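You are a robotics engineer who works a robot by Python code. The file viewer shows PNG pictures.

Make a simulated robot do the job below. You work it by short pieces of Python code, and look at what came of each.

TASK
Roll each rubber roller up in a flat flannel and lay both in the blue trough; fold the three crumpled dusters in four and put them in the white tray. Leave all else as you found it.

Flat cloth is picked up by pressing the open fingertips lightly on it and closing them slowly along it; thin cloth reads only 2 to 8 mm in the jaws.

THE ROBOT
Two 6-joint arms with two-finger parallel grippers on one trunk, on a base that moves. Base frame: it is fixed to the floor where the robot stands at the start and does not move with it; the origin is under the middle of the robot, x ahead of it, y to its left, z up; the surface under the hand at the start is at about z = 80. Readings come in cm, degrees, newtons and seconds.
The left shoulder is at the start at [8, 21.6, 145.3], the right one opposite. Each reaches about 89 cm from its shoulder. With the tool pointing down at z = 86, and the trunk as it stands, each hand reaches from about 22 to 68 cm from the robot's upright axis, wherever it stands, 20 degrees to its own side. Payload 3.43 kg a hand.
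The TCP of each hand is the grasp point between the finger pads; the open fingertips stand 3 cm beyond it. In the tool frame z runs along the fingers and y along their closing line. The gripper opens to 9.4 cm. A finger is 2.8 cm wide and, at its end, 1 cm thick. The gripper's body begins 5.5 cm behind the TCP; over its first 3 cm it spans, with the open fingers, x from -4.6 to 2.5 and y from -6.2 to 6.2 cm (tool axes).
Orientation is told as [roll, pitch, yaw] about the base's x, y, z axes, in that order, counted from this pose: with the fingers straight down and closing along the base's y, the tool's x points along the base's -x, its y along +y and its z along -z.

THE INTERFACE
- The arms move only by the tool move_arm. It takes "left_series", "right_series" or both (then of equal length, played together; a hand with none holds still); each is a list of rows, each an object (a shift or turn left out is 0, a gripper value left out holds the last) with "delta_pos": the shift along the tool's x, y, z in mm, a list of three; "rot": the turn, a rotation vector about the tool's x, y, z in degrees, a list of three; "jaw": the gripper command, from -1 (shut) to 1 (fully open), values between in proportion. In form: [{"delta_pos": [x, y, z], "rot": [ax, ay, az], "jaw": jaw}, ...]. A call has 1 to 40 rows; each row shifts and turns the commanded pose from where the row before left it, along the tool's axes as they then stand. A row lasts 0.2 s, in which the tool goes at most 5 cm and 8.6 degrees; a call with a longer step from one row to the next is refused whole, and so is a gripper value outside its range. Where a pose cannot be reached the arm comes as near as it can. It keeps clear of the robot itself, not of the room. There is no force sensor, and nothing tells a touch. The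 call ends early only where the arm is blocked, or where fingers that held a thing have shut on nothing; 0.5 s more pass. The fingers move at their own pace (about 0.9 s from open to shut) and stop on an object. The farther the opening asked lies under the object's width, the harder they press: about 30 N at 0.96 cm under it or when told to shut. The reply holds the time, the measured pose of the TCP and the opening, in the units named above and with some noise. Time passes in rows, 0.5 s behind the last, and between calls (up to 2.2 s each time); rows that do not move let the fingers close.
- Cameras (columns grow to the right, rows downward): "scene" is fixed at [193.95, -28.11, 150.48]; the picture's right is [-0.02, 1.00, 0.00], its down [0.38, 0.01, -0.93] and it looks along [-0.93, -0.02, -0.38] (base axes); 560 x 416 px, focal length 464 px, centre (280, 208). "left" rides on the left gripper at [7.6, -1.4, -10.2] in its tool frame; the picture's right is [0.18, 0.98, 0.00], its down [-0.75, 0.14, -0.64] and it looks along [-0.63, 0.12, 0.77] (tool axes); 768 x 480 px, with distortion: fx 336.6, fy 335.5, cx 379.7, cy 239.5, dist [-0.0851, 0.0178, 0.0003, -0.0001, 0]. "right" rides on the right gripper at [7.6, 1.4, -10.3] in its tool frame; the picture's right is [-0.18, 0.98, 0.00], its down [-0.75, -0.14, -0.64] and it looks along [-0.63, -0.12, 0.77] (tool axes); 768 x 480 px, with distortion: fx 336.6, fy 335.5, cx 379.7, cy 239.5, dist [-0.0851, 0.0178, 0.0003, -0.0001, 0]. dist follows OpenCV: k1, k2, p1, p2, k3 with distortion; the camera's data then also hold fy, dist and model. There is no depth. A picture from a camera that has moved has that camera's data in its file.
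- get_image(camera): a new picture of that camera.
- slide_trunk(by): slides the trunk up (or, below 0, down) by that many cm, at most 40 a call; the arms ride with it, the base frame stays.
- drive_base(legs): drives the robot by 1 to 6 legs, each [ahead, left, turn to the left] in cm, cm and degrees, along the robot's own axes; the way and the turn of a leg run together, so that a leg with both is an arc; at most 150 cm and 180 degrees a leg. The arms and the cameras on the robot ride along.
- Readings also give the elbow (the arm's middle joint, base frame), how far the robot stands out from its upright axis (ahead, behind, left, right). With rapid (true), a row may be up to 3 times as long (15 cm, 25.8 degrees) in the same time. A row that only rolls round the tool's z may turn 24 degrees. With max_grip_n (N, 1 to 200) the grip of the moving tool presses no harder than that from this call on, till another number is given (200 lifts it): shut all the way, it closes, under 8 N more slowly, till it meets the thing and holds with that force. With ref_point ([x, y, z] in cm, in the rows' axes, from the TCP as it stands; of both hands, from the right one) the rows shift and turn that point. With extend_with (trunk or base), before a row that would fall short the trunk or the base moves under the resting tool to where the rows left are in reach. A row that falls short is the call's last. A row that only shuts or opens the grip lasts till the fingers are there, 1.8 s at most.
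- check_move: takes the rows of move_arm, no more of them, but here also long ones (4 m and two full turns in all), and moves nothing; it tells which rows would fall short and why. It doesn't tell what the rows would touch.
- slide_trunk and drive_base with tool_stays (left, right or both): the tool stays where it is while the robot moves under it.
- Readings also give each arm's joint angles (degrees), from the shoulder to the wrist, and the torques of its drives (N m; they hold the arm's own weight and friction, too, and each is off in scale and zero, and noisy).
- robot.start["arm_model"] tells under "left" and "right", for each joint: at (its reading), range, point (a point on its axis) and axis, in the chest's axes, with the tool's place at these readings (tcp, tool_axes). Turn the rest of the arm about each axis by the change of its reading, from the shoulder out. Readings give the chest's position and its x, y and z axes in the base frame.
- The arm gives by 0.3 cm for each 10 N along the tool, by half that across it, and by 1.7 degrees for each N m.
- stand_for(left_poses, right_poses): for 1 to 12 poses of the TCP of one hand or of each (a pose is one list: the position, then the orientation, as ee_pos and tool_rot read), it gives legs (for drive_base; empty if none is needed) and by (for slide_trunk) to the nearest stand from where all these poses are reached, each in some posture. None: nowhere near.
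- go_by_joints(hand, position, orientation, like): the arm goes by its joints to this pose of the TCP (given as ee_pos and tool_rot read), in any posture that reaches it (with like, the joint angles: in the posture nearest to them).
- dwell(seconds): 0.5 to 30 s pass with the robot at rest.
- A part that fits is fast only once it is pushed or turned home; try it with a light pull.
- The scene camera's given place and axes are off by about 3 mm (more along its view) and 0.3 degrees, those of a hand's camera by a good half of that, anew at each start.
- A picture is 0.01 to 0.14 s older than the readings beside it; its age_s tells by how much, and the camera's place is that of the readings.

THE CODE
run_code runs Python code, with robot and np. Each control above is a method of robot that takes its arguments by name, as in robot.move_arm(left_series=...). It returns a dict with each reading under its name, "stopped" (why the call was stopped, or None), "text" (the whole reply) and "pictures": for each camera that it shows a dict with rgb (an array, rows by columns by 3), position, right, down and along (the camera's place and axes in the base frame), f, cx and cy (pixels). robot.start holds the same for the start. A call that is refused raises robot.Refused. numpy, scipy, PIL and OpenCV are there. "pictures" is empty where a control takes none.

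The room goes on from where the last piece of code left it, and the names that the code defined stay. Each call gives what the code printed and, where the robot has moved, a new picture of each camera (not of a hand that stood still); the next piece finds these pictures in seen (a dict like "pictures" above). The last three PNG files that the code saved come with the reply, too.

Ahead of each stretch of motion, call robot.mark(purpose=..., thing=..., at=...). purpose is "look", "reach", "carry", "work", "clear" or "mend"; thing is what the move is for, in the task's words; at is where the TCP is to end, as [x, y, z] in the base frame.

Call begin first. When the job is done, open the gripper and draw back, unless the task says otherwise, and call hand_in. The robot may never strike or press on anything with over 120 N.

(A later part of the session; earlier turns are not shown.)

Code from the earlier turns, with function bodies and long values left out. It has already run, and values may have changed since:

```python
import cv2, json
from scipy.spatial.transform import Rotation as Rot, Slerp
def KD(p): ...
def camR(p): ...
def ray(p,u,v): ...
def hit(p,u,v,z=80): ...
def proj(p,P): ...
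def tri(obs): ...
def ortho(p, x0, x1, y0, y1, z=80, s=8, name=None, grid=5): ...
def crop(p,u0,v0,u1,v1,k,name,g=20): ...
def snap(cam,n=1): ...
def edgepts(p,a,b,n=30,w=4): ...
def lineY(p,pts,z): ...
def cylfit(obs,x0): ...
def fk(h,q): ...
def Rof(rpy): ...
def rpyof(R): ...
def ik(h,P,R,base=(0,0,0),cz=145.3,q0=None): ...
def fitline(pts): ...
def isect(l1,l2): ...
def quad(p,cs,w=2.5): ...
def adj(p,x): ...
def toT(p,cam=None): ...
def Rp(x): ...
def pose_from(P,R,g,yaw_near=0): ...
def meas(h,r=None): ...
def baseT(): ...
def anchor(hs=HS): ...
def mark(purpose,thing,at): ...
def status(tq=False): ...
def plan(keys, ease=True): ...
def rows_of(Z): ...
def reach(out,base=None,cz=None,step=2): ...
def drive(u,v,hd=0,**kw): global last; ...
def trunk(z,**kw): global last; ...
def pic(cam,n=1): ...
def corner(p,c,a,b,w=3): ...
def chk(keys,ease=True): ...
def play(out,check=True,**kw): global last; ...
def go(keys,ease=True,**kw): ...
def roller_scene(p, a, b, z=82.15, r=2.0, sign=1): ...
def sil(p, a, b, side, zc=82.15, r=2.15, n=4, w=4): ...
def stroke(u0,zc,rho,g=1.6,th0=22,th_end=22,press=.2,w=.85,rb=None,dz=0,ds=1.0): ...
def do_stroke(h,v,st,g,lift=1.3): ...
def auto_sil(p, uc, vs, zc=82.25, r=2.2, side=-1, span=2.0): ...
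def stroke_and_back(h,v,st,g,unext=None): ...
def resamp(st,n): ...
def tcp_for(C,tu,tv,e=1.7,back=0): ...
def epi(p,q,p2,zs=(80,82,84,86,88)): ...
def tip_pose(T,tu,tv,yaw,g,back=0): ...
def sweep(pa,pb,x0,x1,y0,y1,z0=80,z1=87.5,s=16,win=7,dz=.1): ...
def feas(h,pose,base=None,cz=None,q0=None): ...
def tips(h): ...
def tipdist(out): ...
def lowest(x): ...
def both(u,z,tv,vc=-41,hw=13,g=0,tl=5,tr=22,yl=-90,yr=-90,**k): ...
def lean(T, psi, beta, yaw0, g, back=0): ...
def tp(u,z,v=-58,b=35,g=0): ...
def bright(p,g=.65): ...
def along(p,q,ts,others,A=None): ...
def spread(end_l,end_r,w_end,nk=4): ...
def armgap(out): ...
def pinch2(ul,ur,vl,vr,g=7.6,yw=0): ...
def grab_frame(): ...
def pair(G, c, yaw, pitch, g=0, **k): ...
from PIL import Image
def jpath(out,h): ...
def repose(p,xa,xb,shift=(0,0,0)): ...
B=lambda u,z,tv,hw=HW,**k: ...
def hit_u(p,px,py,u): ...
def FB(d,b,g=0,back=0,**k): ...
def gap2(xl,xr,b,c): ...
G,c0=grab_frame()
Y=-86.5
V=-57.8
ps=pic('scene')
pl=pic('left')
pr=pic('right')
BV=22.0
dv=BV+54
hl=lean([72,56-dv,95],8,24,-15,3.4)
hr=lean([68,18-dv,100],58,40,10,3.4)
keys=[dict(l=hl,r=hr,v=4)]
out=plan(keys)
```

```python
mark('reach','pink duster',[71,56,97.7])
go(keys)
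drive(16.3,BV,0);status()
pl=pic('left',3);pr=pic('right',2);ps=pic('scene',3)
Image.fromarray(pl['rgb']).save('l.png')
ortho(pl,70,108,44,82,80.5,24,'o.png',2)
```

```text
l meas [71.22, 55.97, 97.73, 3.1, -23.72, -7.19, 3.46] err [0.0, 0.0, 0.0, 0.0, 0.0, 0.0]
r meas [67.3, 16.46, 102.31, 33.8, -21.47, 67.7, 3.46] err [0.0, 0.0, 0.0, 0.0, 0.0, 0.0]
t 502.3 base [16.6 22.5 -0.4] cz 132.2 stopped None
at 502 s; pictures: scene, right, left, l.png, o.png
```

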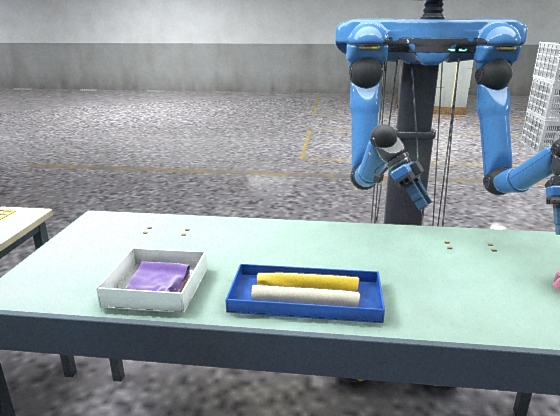

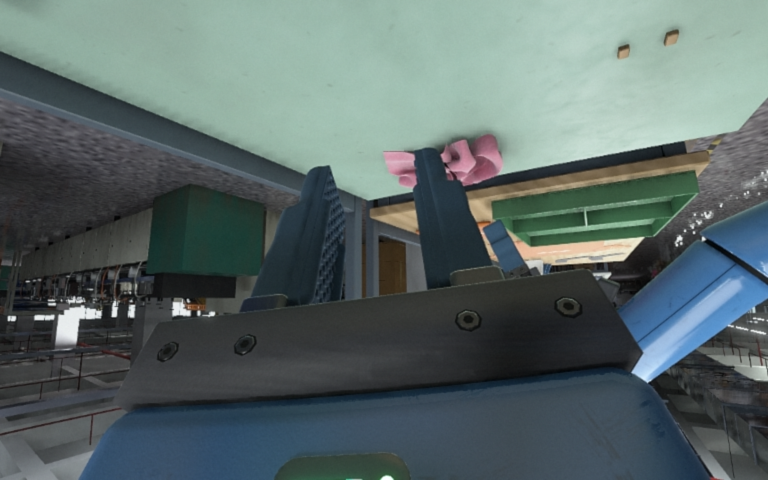

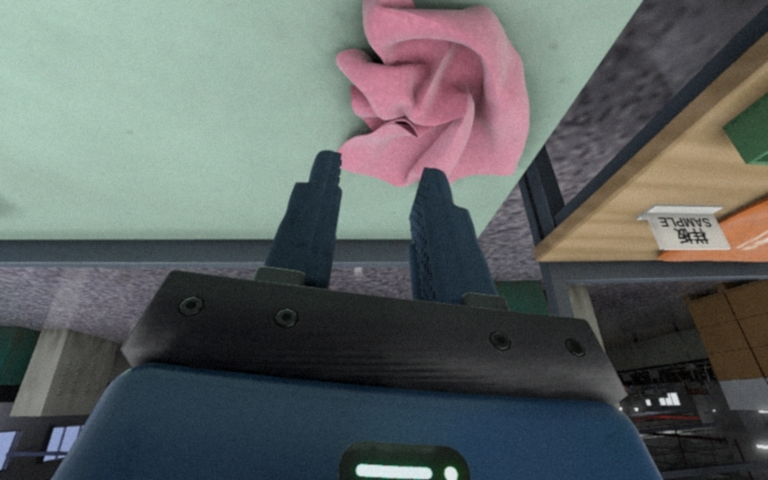

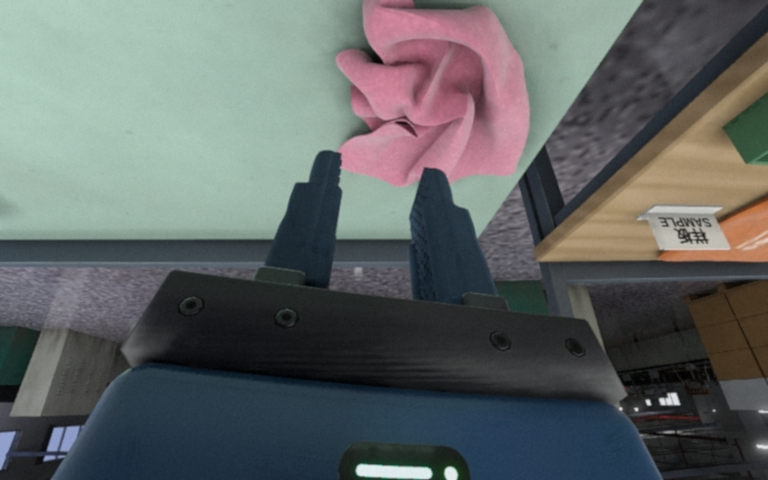

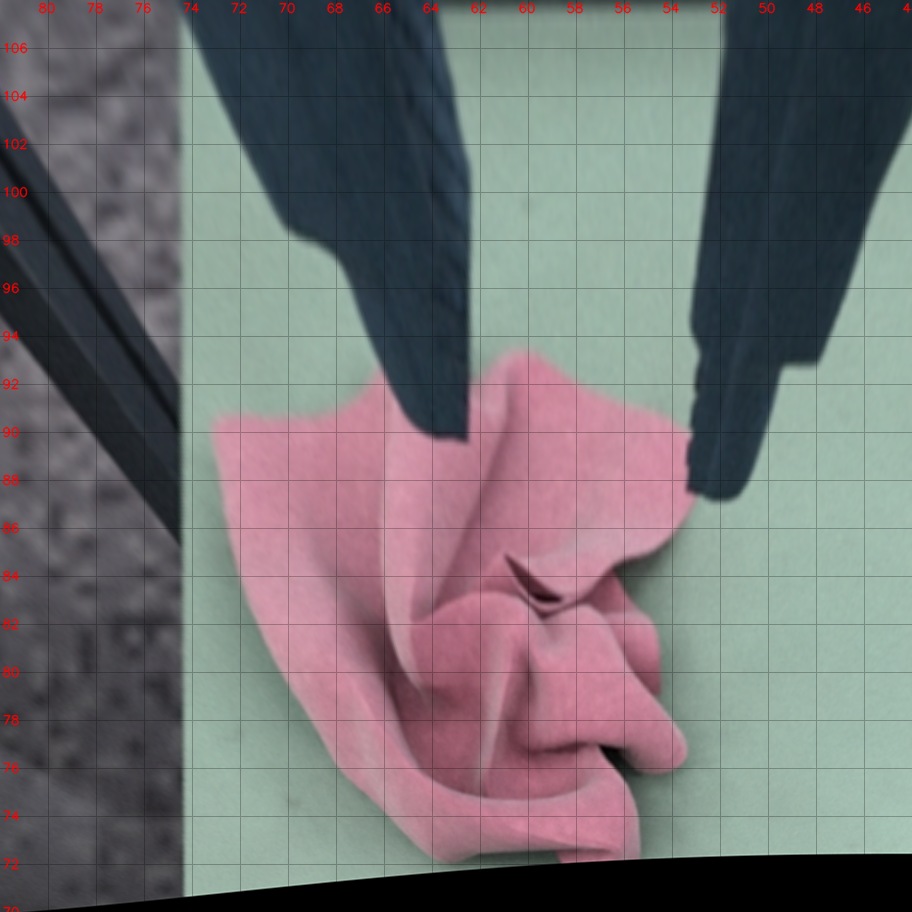

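```python
crop(pl,320,0,550,200,5,'l.png',10);crop(pr,370,120,520,200,8,'r.png',10);crop(ps,535,260,560,305,20,'s.png',5)
print(tri([(pr,384,151.5),(ps,552.7,284)]),hit(pl,514,175,80.15),hit(pr,384,151.5,80.15))
```

```text
(array([85.64, 47.79, 84.57]), [2.12, 2.12]) [91.04919687 73.72743401 80.15      ] [89.12246634 51.58386729 80.15      ]
at 502 s; pictures: l.png, r.png, s.png
```

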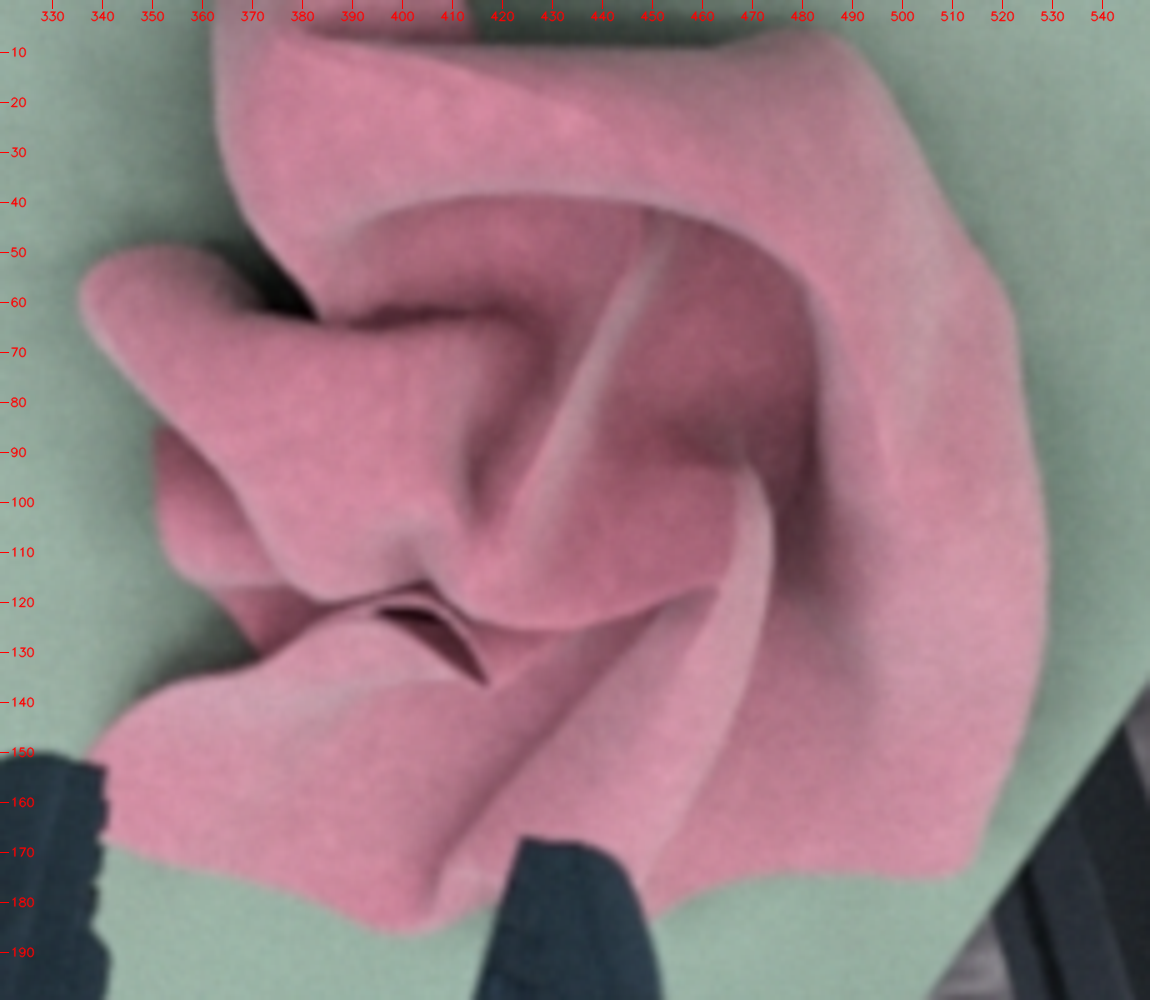

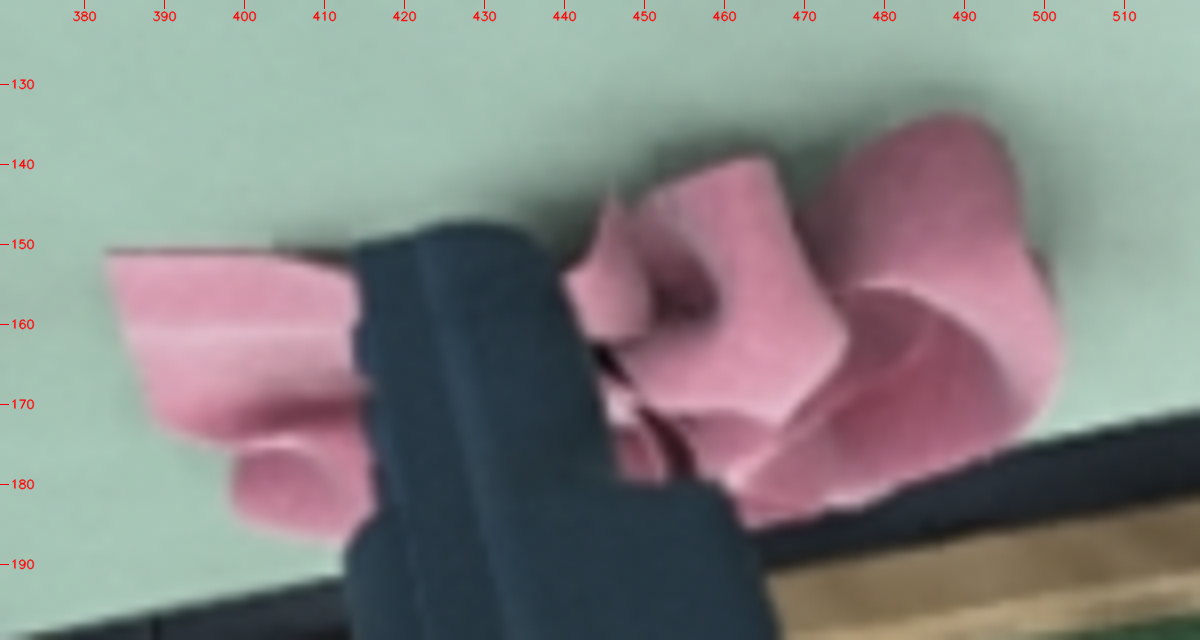

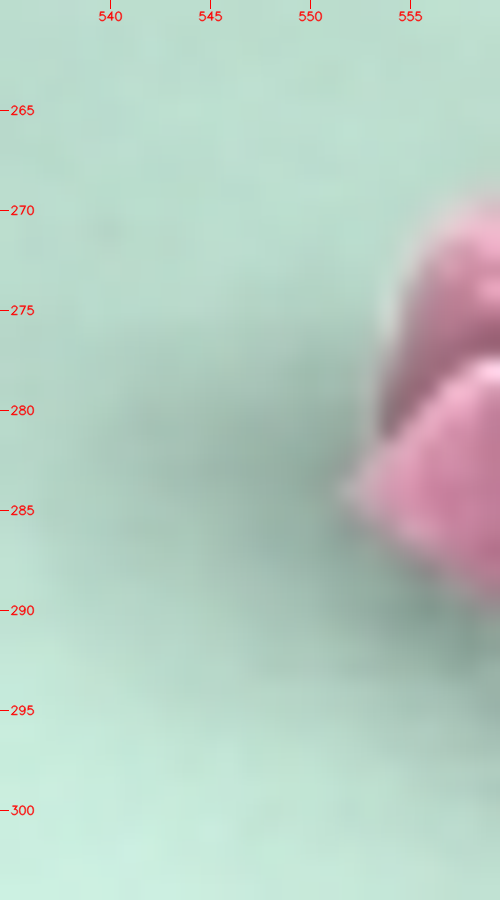

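```python
K1=np.array([89.1,51.6,80.15])
def corner_pose(K,psi_c,psi,beta,yaw0,g,inn=0.7,dz=0,back=0):
    # closing line along psi_c (into the cloth); the outer pad's face inn inside the corner; the lowest fingertip edge on that line
    c=np.array([np.cos(np.radians(psi_c)),np.sin(np.radians(psi_c)),0]);f=np.array([np.cos(np.radians(psi)),np.sin(np.radians(psi)),0]);b=np.radians(beta)
    T=np.array([K[0],K[1],80.0])+c*(inn+g/2)+f*1.15*np.cos(b)+[0,0,1.3*np.sin(b)+dz]
    return lean(T,psi,beta,yaw0,g,back)
for base in ((16.6,22.5,0),(16.6,28,0),(16.3,24,15),(16,24,25)):
    for cz in (132,124,116):
        r=[]
        for psi,b in ((20,25),(20,35),(25,42),(32,48)):
            ok,q=feas('right',np.array(corner_pose(K1,psi+90,psi,b,0,2.8)),base,cz);r.append((psi,b,round(q[3]) if ok else None))
        l=[]
        for psi,b in ((-35,20),(-30,30),(-15,30)):
            ok,q=feas('left',np.array(corner_pose([86,64],psi-90,psi,b,0,2.8)),base,cz);l.append((psi,b,round(q[3]) if ok else None))
        print(base,cz,r,l)
```

```text
(16.6, 22.5, 0) 132 [(20, 25, None), (20, 35, None), (25, 42, None), (32, 48, None)] [(-35, 20, 44), (-30, 30, 53), (-15, 30, 59)]
(16.6, 22.5, 0) 124 [(20, 25, None), (20, 35, None), (25, 42, None), (32, 48, None)] [(-35, 20, 60), (-30, 30, 67), (-15, 30, 73)]
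(16.6, 22.5, 0) 116 [(20, 25, None), (20, 35, None), (25, 42, None), (32, 48, None)] [(-35, 20, 69), (-30, 30, 76), (-15, 30, 81)]
(16.6, 28, 0) 132 [(20, 25, None), (20, 35, None), (25, 42, None), (32, 48, None)] [(-35, 20, 53), (-30, 30, 61), (-15, 30, 66)]
(16.6, 28, 0) 124 [(20, 25, None), (20, 35, None), (25, 42, None), (32, 48, 25)] [(-35, 20, 67), (-30, 30, 74), (-15, 30, 78)]
(16.6, 28, 0) 116 [(20, 25, None), (20, 35, None), (25, 42, 36), (32, 48, 48)] [(-35, 20, 75), (-30, 30, 82), (-15, 30, 86)]
(16.3, 24, 15) 132 [(20, 25, None), (20, 35, None), (25, 42, None), (32, 48, None)] [(-35, 20, None), (-30, 30, 19), (-15, 30, 36)]
(16.3, 24, 15) 124 [(20, 25, None), (20, 35, None), (25, 42, 37), (32, 48, 48)] [(-35, 20, 34), (-30, 30, 49), (-15, 30, 55)]
(16.3, 24, 15) 116 [(20, 25, None), (20, 35, 40), (25, 42, 53), (32, 48, 62)] [(-35, 20, 48), (-30, 30, 60), (-15, 30, 65)]
(16, 24, 25) 132 [(20, 25, None), (20, 35, None), (25, 42, 36), (32, 48, 45)] [(-35, 20, None), (-30, 30, None), (-15, 30, None)]
(16, 24, 25) 124 [(20, 25, 28), (20, 35, 48), (25, 42, 57), (32, 48, 64)] [(-35, 20, None), (-30, 30, None), (-15, 30, 30)]
(16, 24, 25) 116 [(20, 25, 46), (20, 35, 60), (25, 42, 68), (32, 48, 74)] [(-35, 20, None), (-30, 30, 39), (-15, 30, 47)]
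at 502 s; pictures: none, as the robot has not moved
```

```python
crop(bright(ps),360,170,470,240,9,'s.png',5)
for nm in ('stays','STAY','stay'):
    if nm in globals():print(nm,globals()[nm])
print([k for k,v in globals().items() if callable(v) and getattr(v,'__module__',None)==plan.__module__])
```

```text
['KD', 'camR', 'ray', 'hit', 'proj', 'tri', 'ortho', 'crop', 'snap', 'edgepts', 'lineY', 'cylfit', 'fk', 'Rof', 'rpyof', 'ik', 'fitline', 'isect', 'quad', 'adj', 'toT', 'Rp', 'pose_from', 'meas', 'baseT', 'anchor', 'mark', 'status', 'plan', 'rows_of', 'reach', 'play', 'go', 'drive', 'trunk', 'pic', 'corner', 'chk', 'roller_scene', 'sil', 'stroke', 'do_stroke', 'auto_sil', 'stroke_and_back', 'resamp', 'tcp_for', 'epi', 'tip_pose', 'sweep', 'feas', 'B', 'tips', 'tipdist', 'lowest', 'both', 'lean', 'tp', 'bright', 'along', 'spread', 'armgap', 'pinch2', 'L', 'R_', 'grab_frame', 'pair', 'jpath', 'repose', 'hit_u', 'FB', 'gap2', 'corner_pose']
at 502 s; pictures: s.png
```

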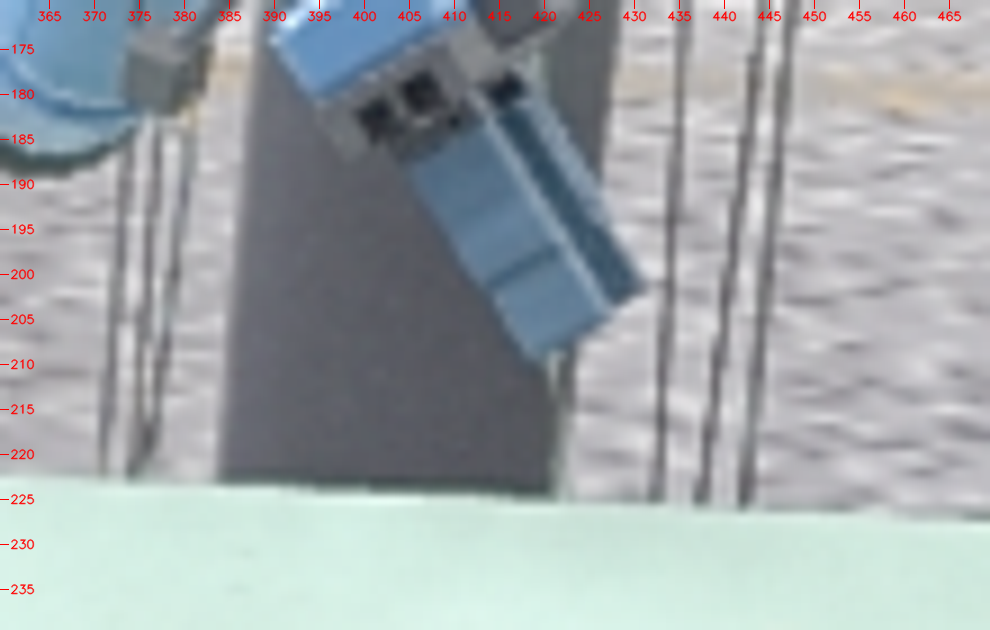

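```python
def rel(p,b):
    q=dict(p);M=Rot.from_euler('z',-b[2],degrees=True).as_matrix();q['position']=M@(p['position']-[b[0],b[1],0])
    for k in('right','down','along'):q[k]=M@p[k]
    return q
pa,pb=rel(ps,(16.3,4.6,0)),rel(ps,baseT()[0])
for xa,xb in ((326.8,371.7),(330.5,375.2),(336,376.8),(376.5,421),(392.2,433.2),(392.2,438.8),(396,443.2),(344,384.3),(380.3,420.5)):
    print(xa,tri([(pa,xa,215),(pb,xb,216)]))
```

```text
326.8 (array([  6.64, -15.31,  76.46]), [0.23, 0.23])
330.5 (array([  5.44, -13.83,  76.02]), [0.23, 0.23])
336 (array([-12.84, -11.47,  68.29]), [0.22, 0.22])
376.5 (array([-0.27,  5.11, 74.5 ]), [0.25, 0.25])
392.2 (array([-18.5 ,  13.94,  67.12]), [0.25, 0.25])
392.2 (array([ 6.63, 10.53, 77.73]), [0.27, 0.27])
396 (array([ 8.55, 11.73, 78.62]), [0.27, 0.27])
344 (array([-16.31,  -7.82,  66.98]), [0.22, 0.22])
380.3 (array([-21.21,   8.93,  65.71]), [0.24, 0.24])
at 502 s; pictures: none, as the robot has not moved
```

```python
b=dict(ps);b['rgb']=(255*(ps['rgb']/255.)**.5).astype(np.uint8)
im=crop(b,290,350,560,416,4,None,20)
bs=baseT()[0]
for a in np.radians(np.arange(0,360,10)):
    x,y=proj(ps,[bs[0]+38*np.cos(a),bs[1]+38*np.sin(a),2]);cv2.circle(im,(int((x-290)*4),int((y-350)*4)),2,(255,255,0),-1)
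for s in ((38,38),(38,-38)):
    x,y=proj(ps,[bs[0]+s[0],bs[1]+s[1],2]);cv2.circle(im,(int((x-290)*4),int((y-350)*4)),4,(255,0,0),-1)
x,y=proj(ps,[39,72,0]);print(x,y);cv2.circle(im,(int((x-290)*4),int((y-350)*4)),4,(0,255,0),-1)
Image.fromarray(im).save('s.png')
```

```text
519.1250058772717 407.31205463211745
at 502 s; pictures: s.png
```

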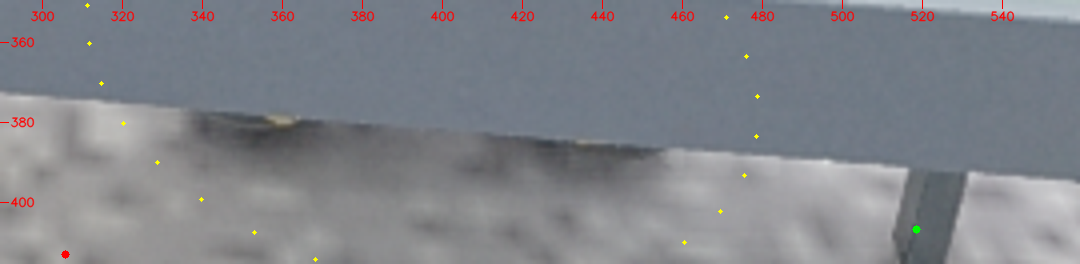

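```python
mark('reach','pink duster corner',[87,52,83.5])
drive(16.2,25,23);trunk(124);status()
PS1,BE1=20,32
hr=corner_pose(K1,110,PS1,BE1,0,2.8,back=6)
hl=lean([70,66,93],-5,26,-10,2.8)
keys=[dict(l=hl,r=hr,v=3.5)]
out=plan(keys);print(armgap(out),feas('right',np.array(corner_pose(K1,110,PS1,BE1,0,2.8))),min(lowest(x)[0] for x in out['right']),min(lowest(x)[0] for x in out['left']))
print(chk(keys)['text'])
```

```text
l meas [53.22, 77.17, 89.63, 12.26, -20.57, 15.93, 3.46] err [0.0, 0.0, 0.0, 0.0, 0.0, 0.0]
r meas [65.17, 39.26, 94.12, 39.64, -6.35, 90.99, 3.46] err [0.0, 0.0, 0.0, 0.0, 0.0, 0.0]
t 505.6 base [16.2 24.8 22.9] cz 124.0 stopped None
[29.7, 24.7, 18.8, 14.6, 11.5, 9.1] (True, array([-19.4,  49.4,   0. ,  42.5, -13.1, -62.5,  25.3])) 85.04 86.06
every row is in reach
at 506 s; pictures: scene, right, left
```

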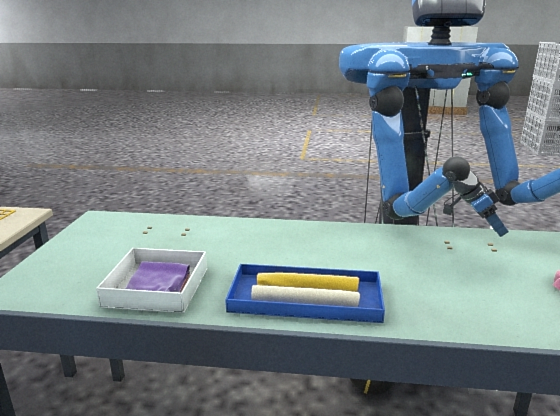

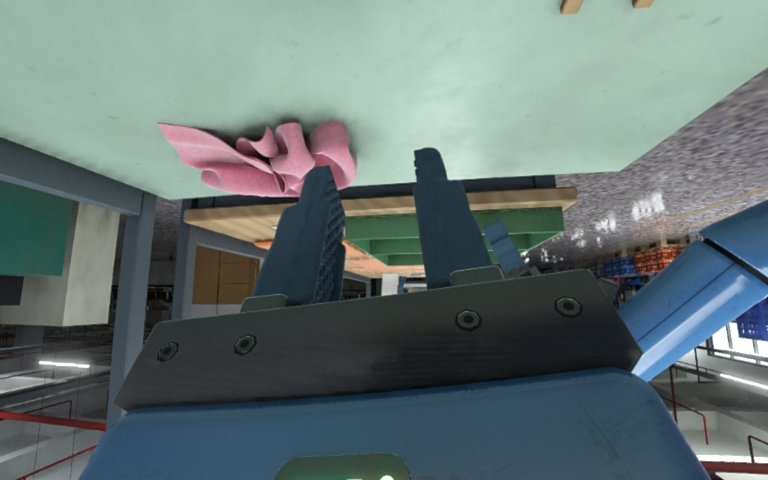

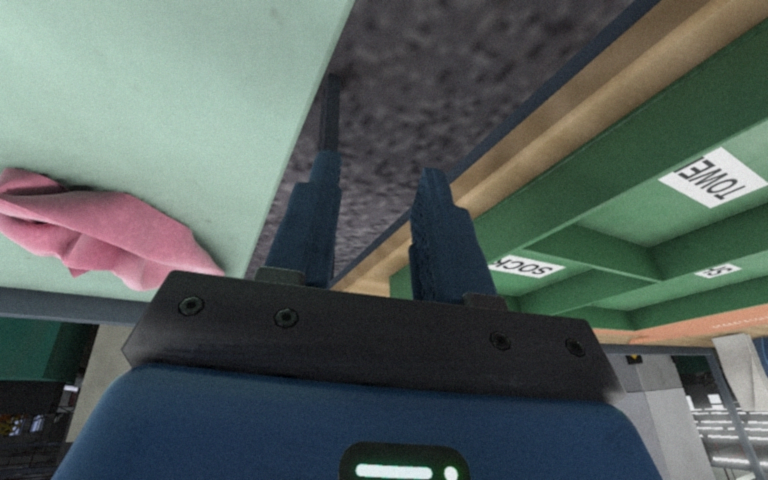

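```python
pr0=pic('right',2)
go(keys);status()
pr=pic('right',3);pl=pic('left',2)
print(hit(pr0,158,124,80.15))
ortho(pr,80,98,44,64,80.15,44,'r.png',1)
```

```text
l meas [68.72, 66.11, 95.58, -2.3, -25.93, -15.19, 2.86] err [0.03, -0.0, -0.12, -0.04, -0.03, -0.19]
r meas [84.81, 52.31, 88.29, 10.66, -30.07, 19.84, 2.86] err [-0.0, 0.04, -0.03, -0.28, 0.0, -0.16]
t 507.8 base [16.2 24.9 22.9] cz 124.0 stopped None
[89.41862777 51.85252795 80.15      ]
at 508 s; pictures: scene, right, left, r.png
```

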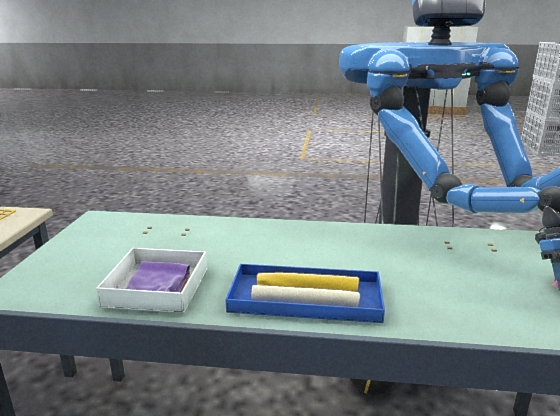

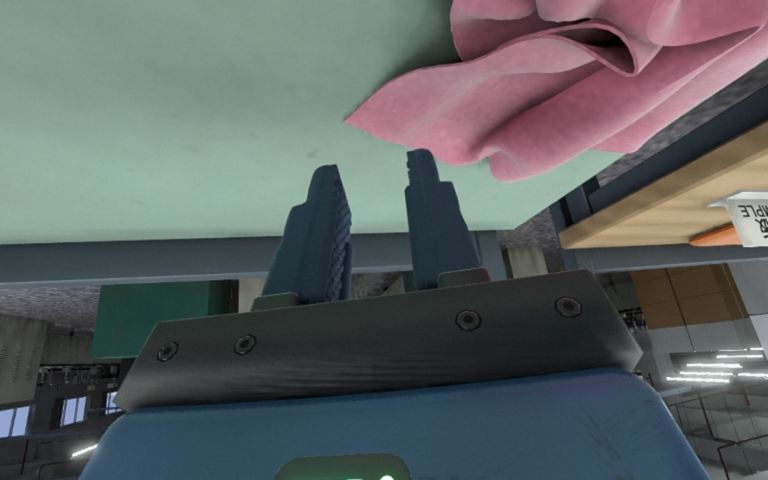

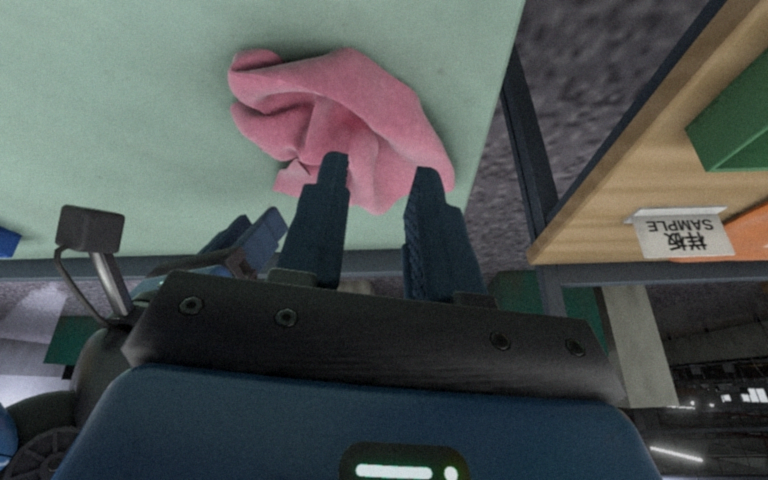

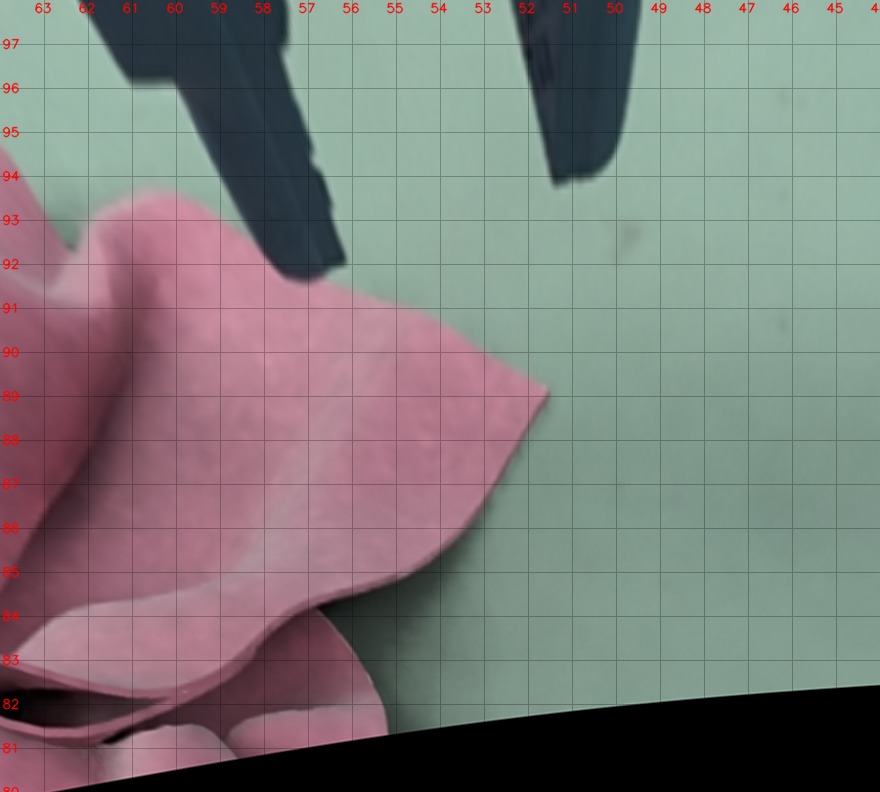

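```python
K1=np.array([89.1,51.5,80.15]);PS1=17
CP=lambda g=2.8,inn=.6,**k:corner_pose(K1,107,PS1,BE1,0,g,inn,**k)
go([dict(r=CP(dz=1.2),v=2),dict(r=CP(dz=-.18),n=3)]);status(True)
pr=pic('right',2);crop(pr,280,90,500,250,5,'r.png',10)
```

```text
l meas [68.59, 66.07, 95.63, -2.29, -26.03, -15.08, 2.86] err [-0.1, -0.05, -0.07, -0.02, -0.13, -0.08] tq [-0.98, 10.79, 0.69, 9.11, 0.3, 0.71, 0.13]
r meas [87.94, 53.25, 83.39, 9.62, -30.73, 17.06, 2.78] err [0.01, 0.01, 0.34, 0.26, -0.13, 0.06] tq [-0.62, 18.29, 0.35, 5.47, 0.09, 0.06, -0.11]
t 509.6 base [16.1 24.8 22.9] cz 124.0 stopped None
at 510 s; pictures: scene, right, r.png
```

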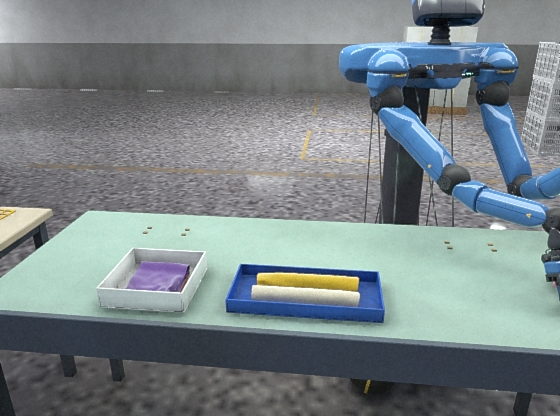

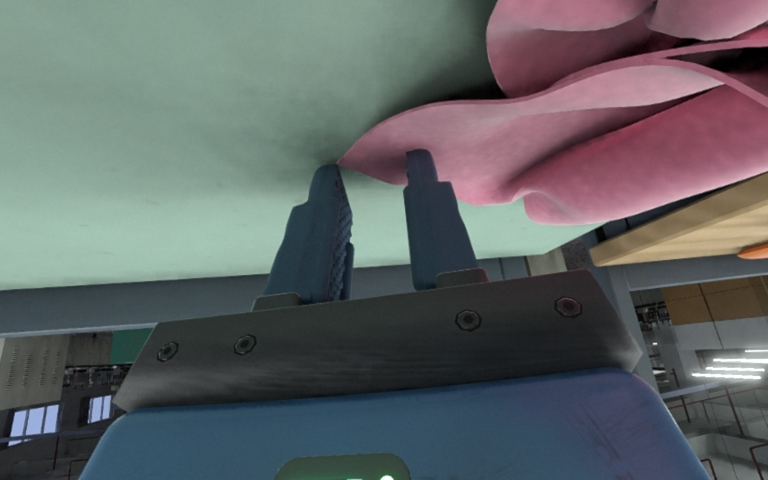

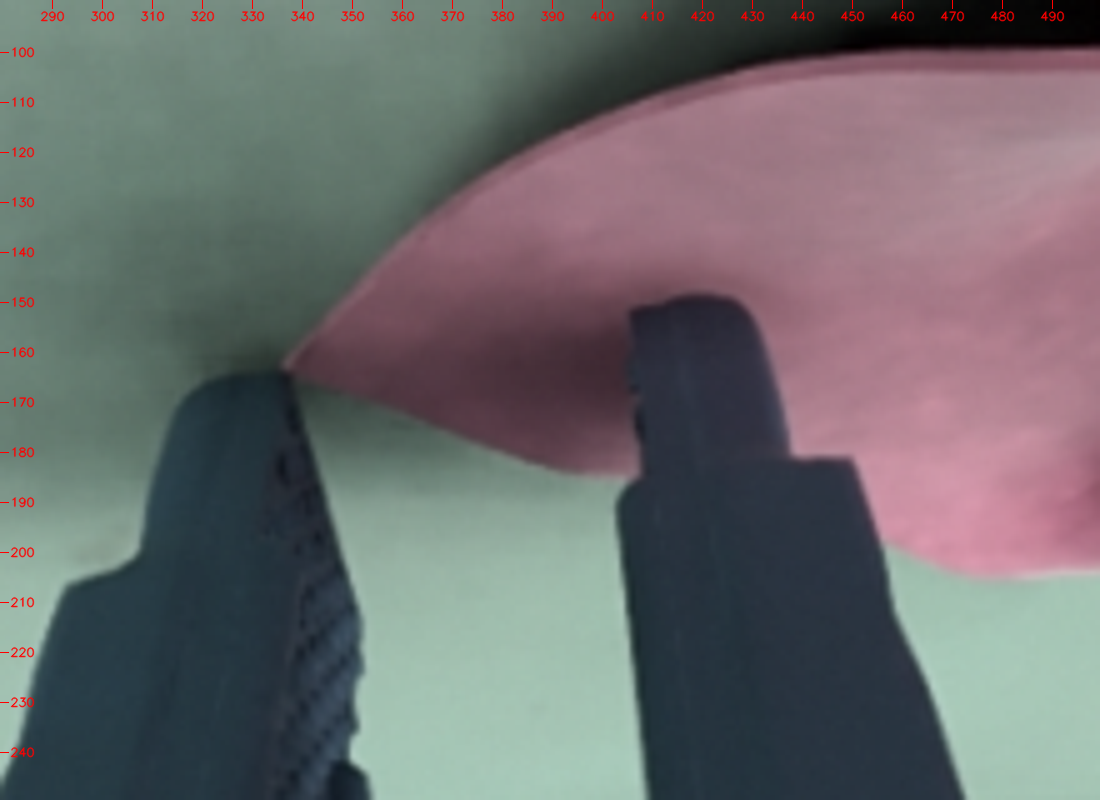

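```python
x0=np.array(CP(dz=-.12));x0[:2]+=.85*np.array([np.cos(np.radians(107)),np.sin(np.radians(107))]);x0[6]=0
go([dict(r=list(x0),n=5)],ease=False);status()
pr=pic('right');crop(pr,280,90,500,250,5,'a.png',10)
```

```text
l meas [68.6, 66.07, 95.65, -2.19, -26.06, -15.06, 2.86] err [-0.09, -0.04, -0.05, 0.08, -0.16, -0.06]
r meas [87.7, 54.09, 83.4, 9.42, -30.79, 17.17, 0.0] err [0.02, 0.04, 0.29, 0.07, -0.19, 0.17]
t 511.2 base [16.1 24.8 22.9] cz 124.0 stopped None
at 511 s; pictures: scene, right, a.png
```

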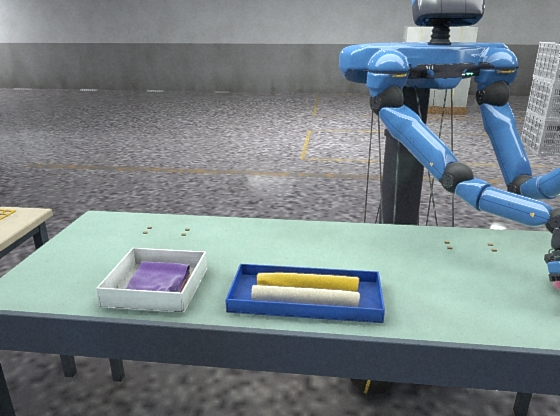

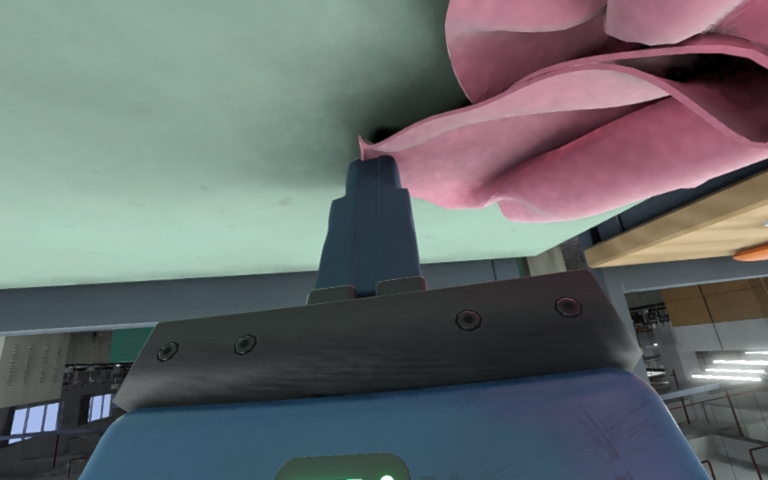

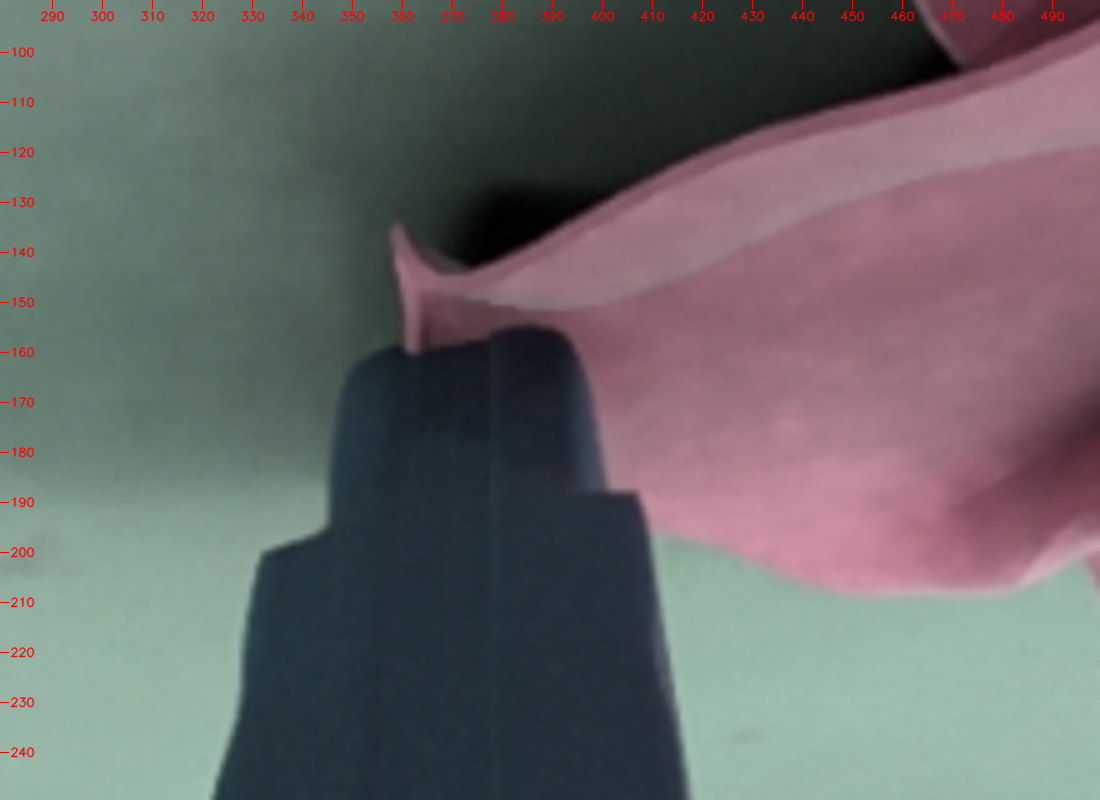

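```python
for b in (22,24,26,28):print(b,feas('right',np.array(corner_pose(K1,107,15,b,0,3,1.4))))
mark('mend','pink duster corner',[87.5,53.5,83.3])
x1=x0.copy();x1[2]+=.7
go([dict(r=list(x1),n=1),dict(r=corner_pose(K1,107,17,28,0,3.0,1.4,dz=3),n=3)]);status()
pr=pic('right',2);crop(pr,280,60,500,220,5,'a.png',10);ortho(pr,82,96,46,62,80.15,56,'r.png',1)
```

```text
22 (False, array([-19.2,  65.7,   0. ,  12.5, -11.4, -57.4,  31.3]))
24 (False, array([-19.5,  65.4,   0. ,  12.5, -12.9, -56.3,  32.4]))
26 (True, array([-19.9,  63.6,   0. ,  15.7, -14.1, -56.7,  33.1]))
28 (True, array([-20.2,  57.9,   0. ,  26.9, -14.7, -60.5,  32.5]))
l meas [68.66, 66.1, 95.61, -2.26, -25.94, -15.09, 2.86] err [-0.03, -0.02, -0.09, 0.01, -0.03, -0.09]
r meas [87.95, 54.11, 86.18, 8.36, -26.62, 17.05, 3.02] err [0.07, -0.05, -0.08, 0.17, 0.16, 0.05]
t 512.5 base [16.2 24.8 22.9] cz 124.0 stopped None
at 512 s; pictures: scene, right, a.png, r.png
```

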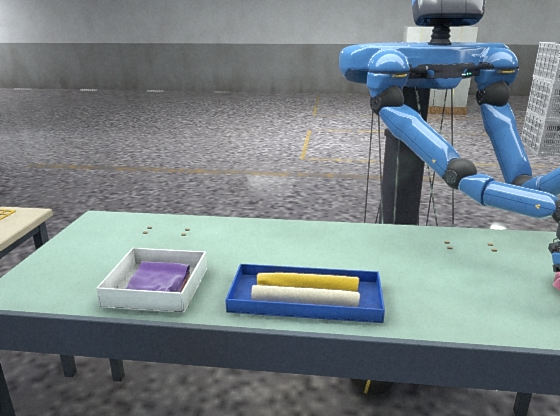

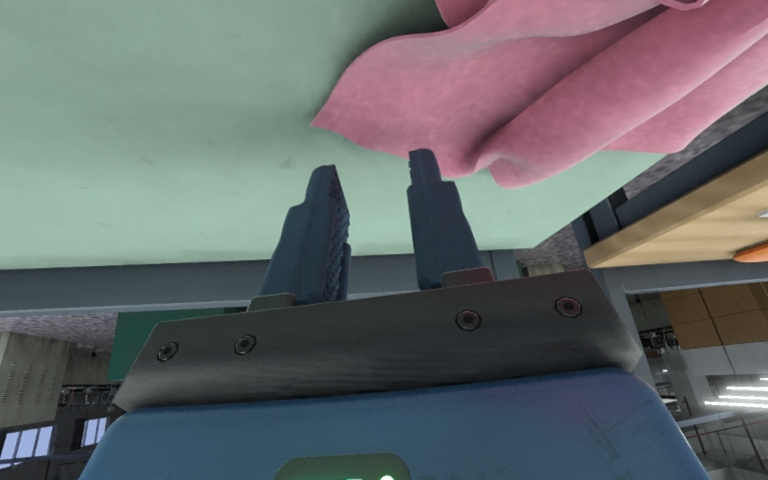

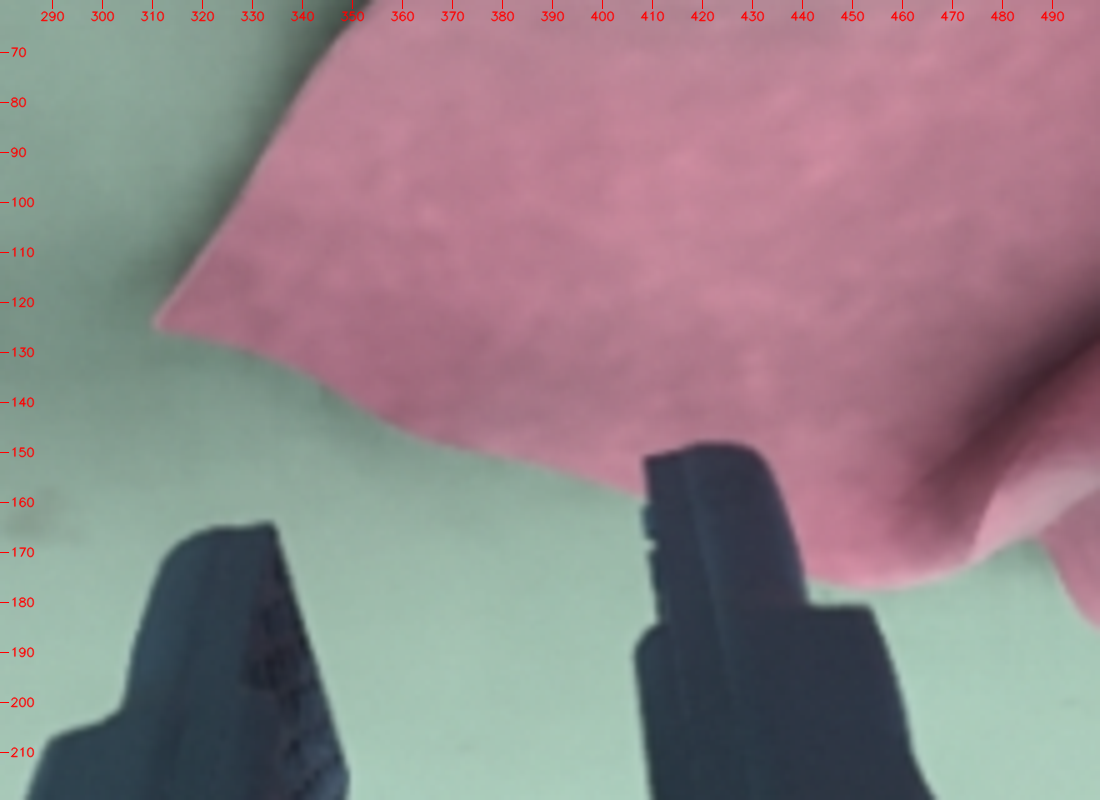

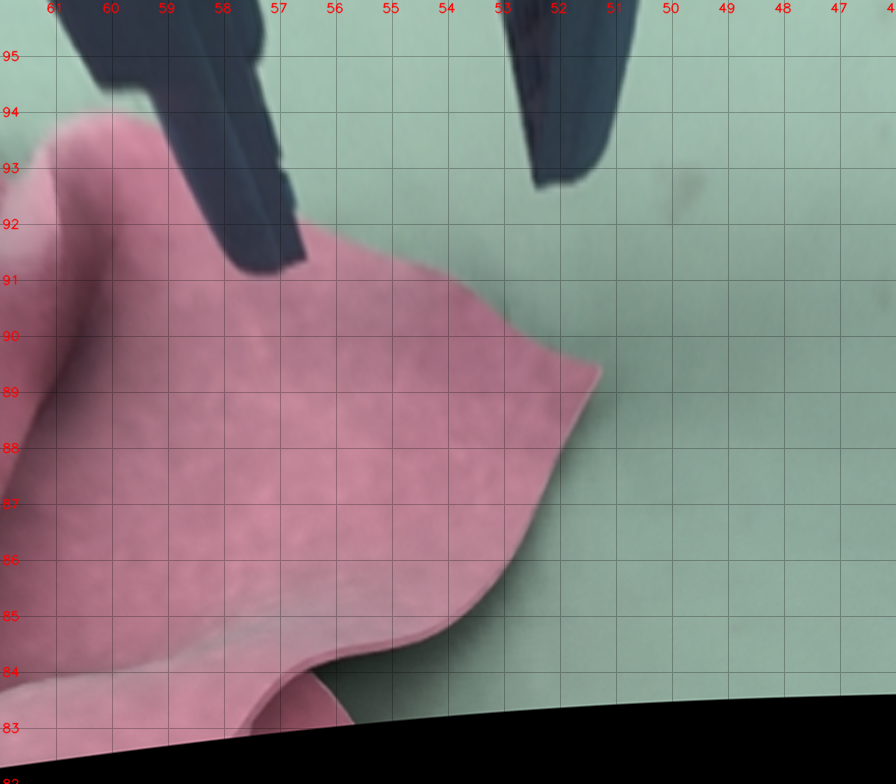

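```python
pl=pic('left',4);crop(pl,240,140,340,220,10,'l.png',5)
along(pr,(310,124),np.arange(14.5,19,.5),[pl])
```

```text
14.5 [87.3 51.3 82. ] None [260. 192.]
15.0 [87.7 51.3 81.6] None [261. 191.]
15.5 [88.1 51.3 81.3] None [263. 191.]
16.0 [88.5 51.3 81. ] None [265. 190.]
16.5 [88.8 51.3 80.6] None [266. 189.]
17.0 [89.2 51.3 80.3] None [268. 188.]
17.5 [89.6 51.2 80. ] None [269. 188.]
18.0 [90.  51.2 79.6] None [270. 187.]
18.5 [90.3 51.2 79.3] None [272. 186.]
at 512 s; pictures: l.png
```

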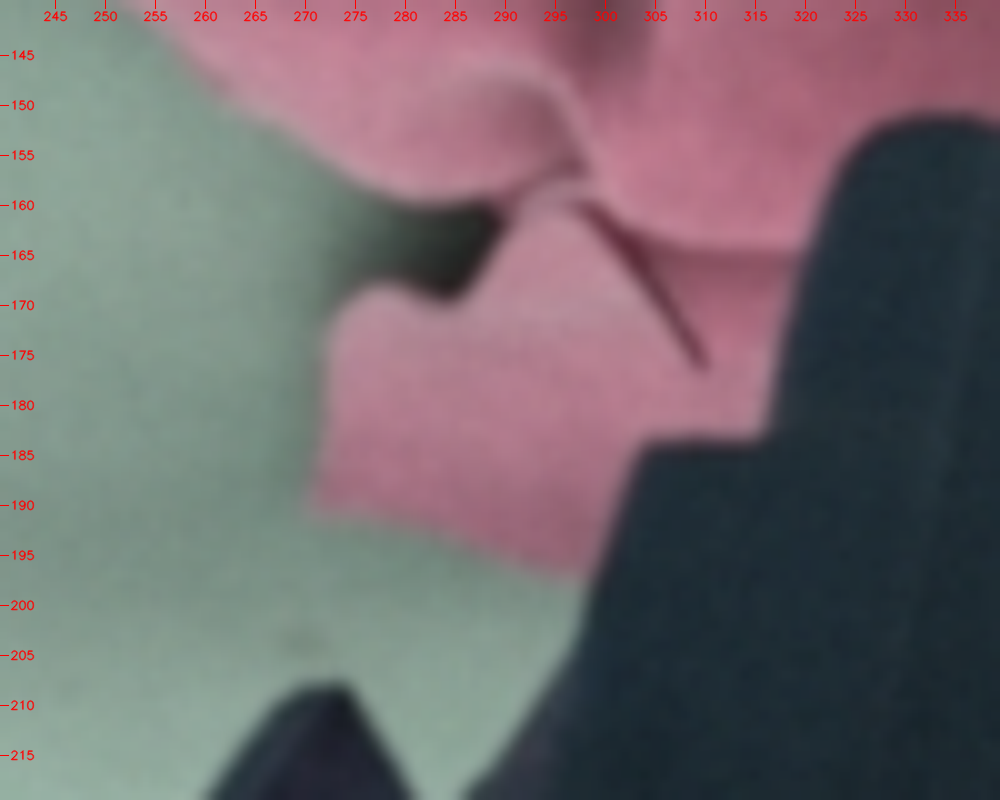

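```python
K1=np.array([88.85,51.25,80.15]);BE1=28
CP=lambda g=2.7,inn=1.6,**k:corner_pose(K1,108,18,BE1,0,g,inn,**k)
go([dict(r=CP(dz=1.0),v=1.5),dict(r=CP(dz=-.15),n=3)]);status()
pr=pic('right',2);crop(pr,280,90,500,250,5,'r.png',10)
```

```text
l meas [68.59, 66.07, 95.66, -2.19, -26.06, -15.06, 2.86] err [-0.1, -0.05, -0.04, 0.08, -0.16, -0.06]
r meas [87.59, 53.96, 83.41, 8.71, -26.61, 17.92, 2.73] err [0.03, 0.02, 0.3, 0.05, 0.02, -0.08]
t 513.6 base [16.1 24.8 22.9] cz 124.0 stopped None
at 514 s; pictures: scene, right, r.png
```

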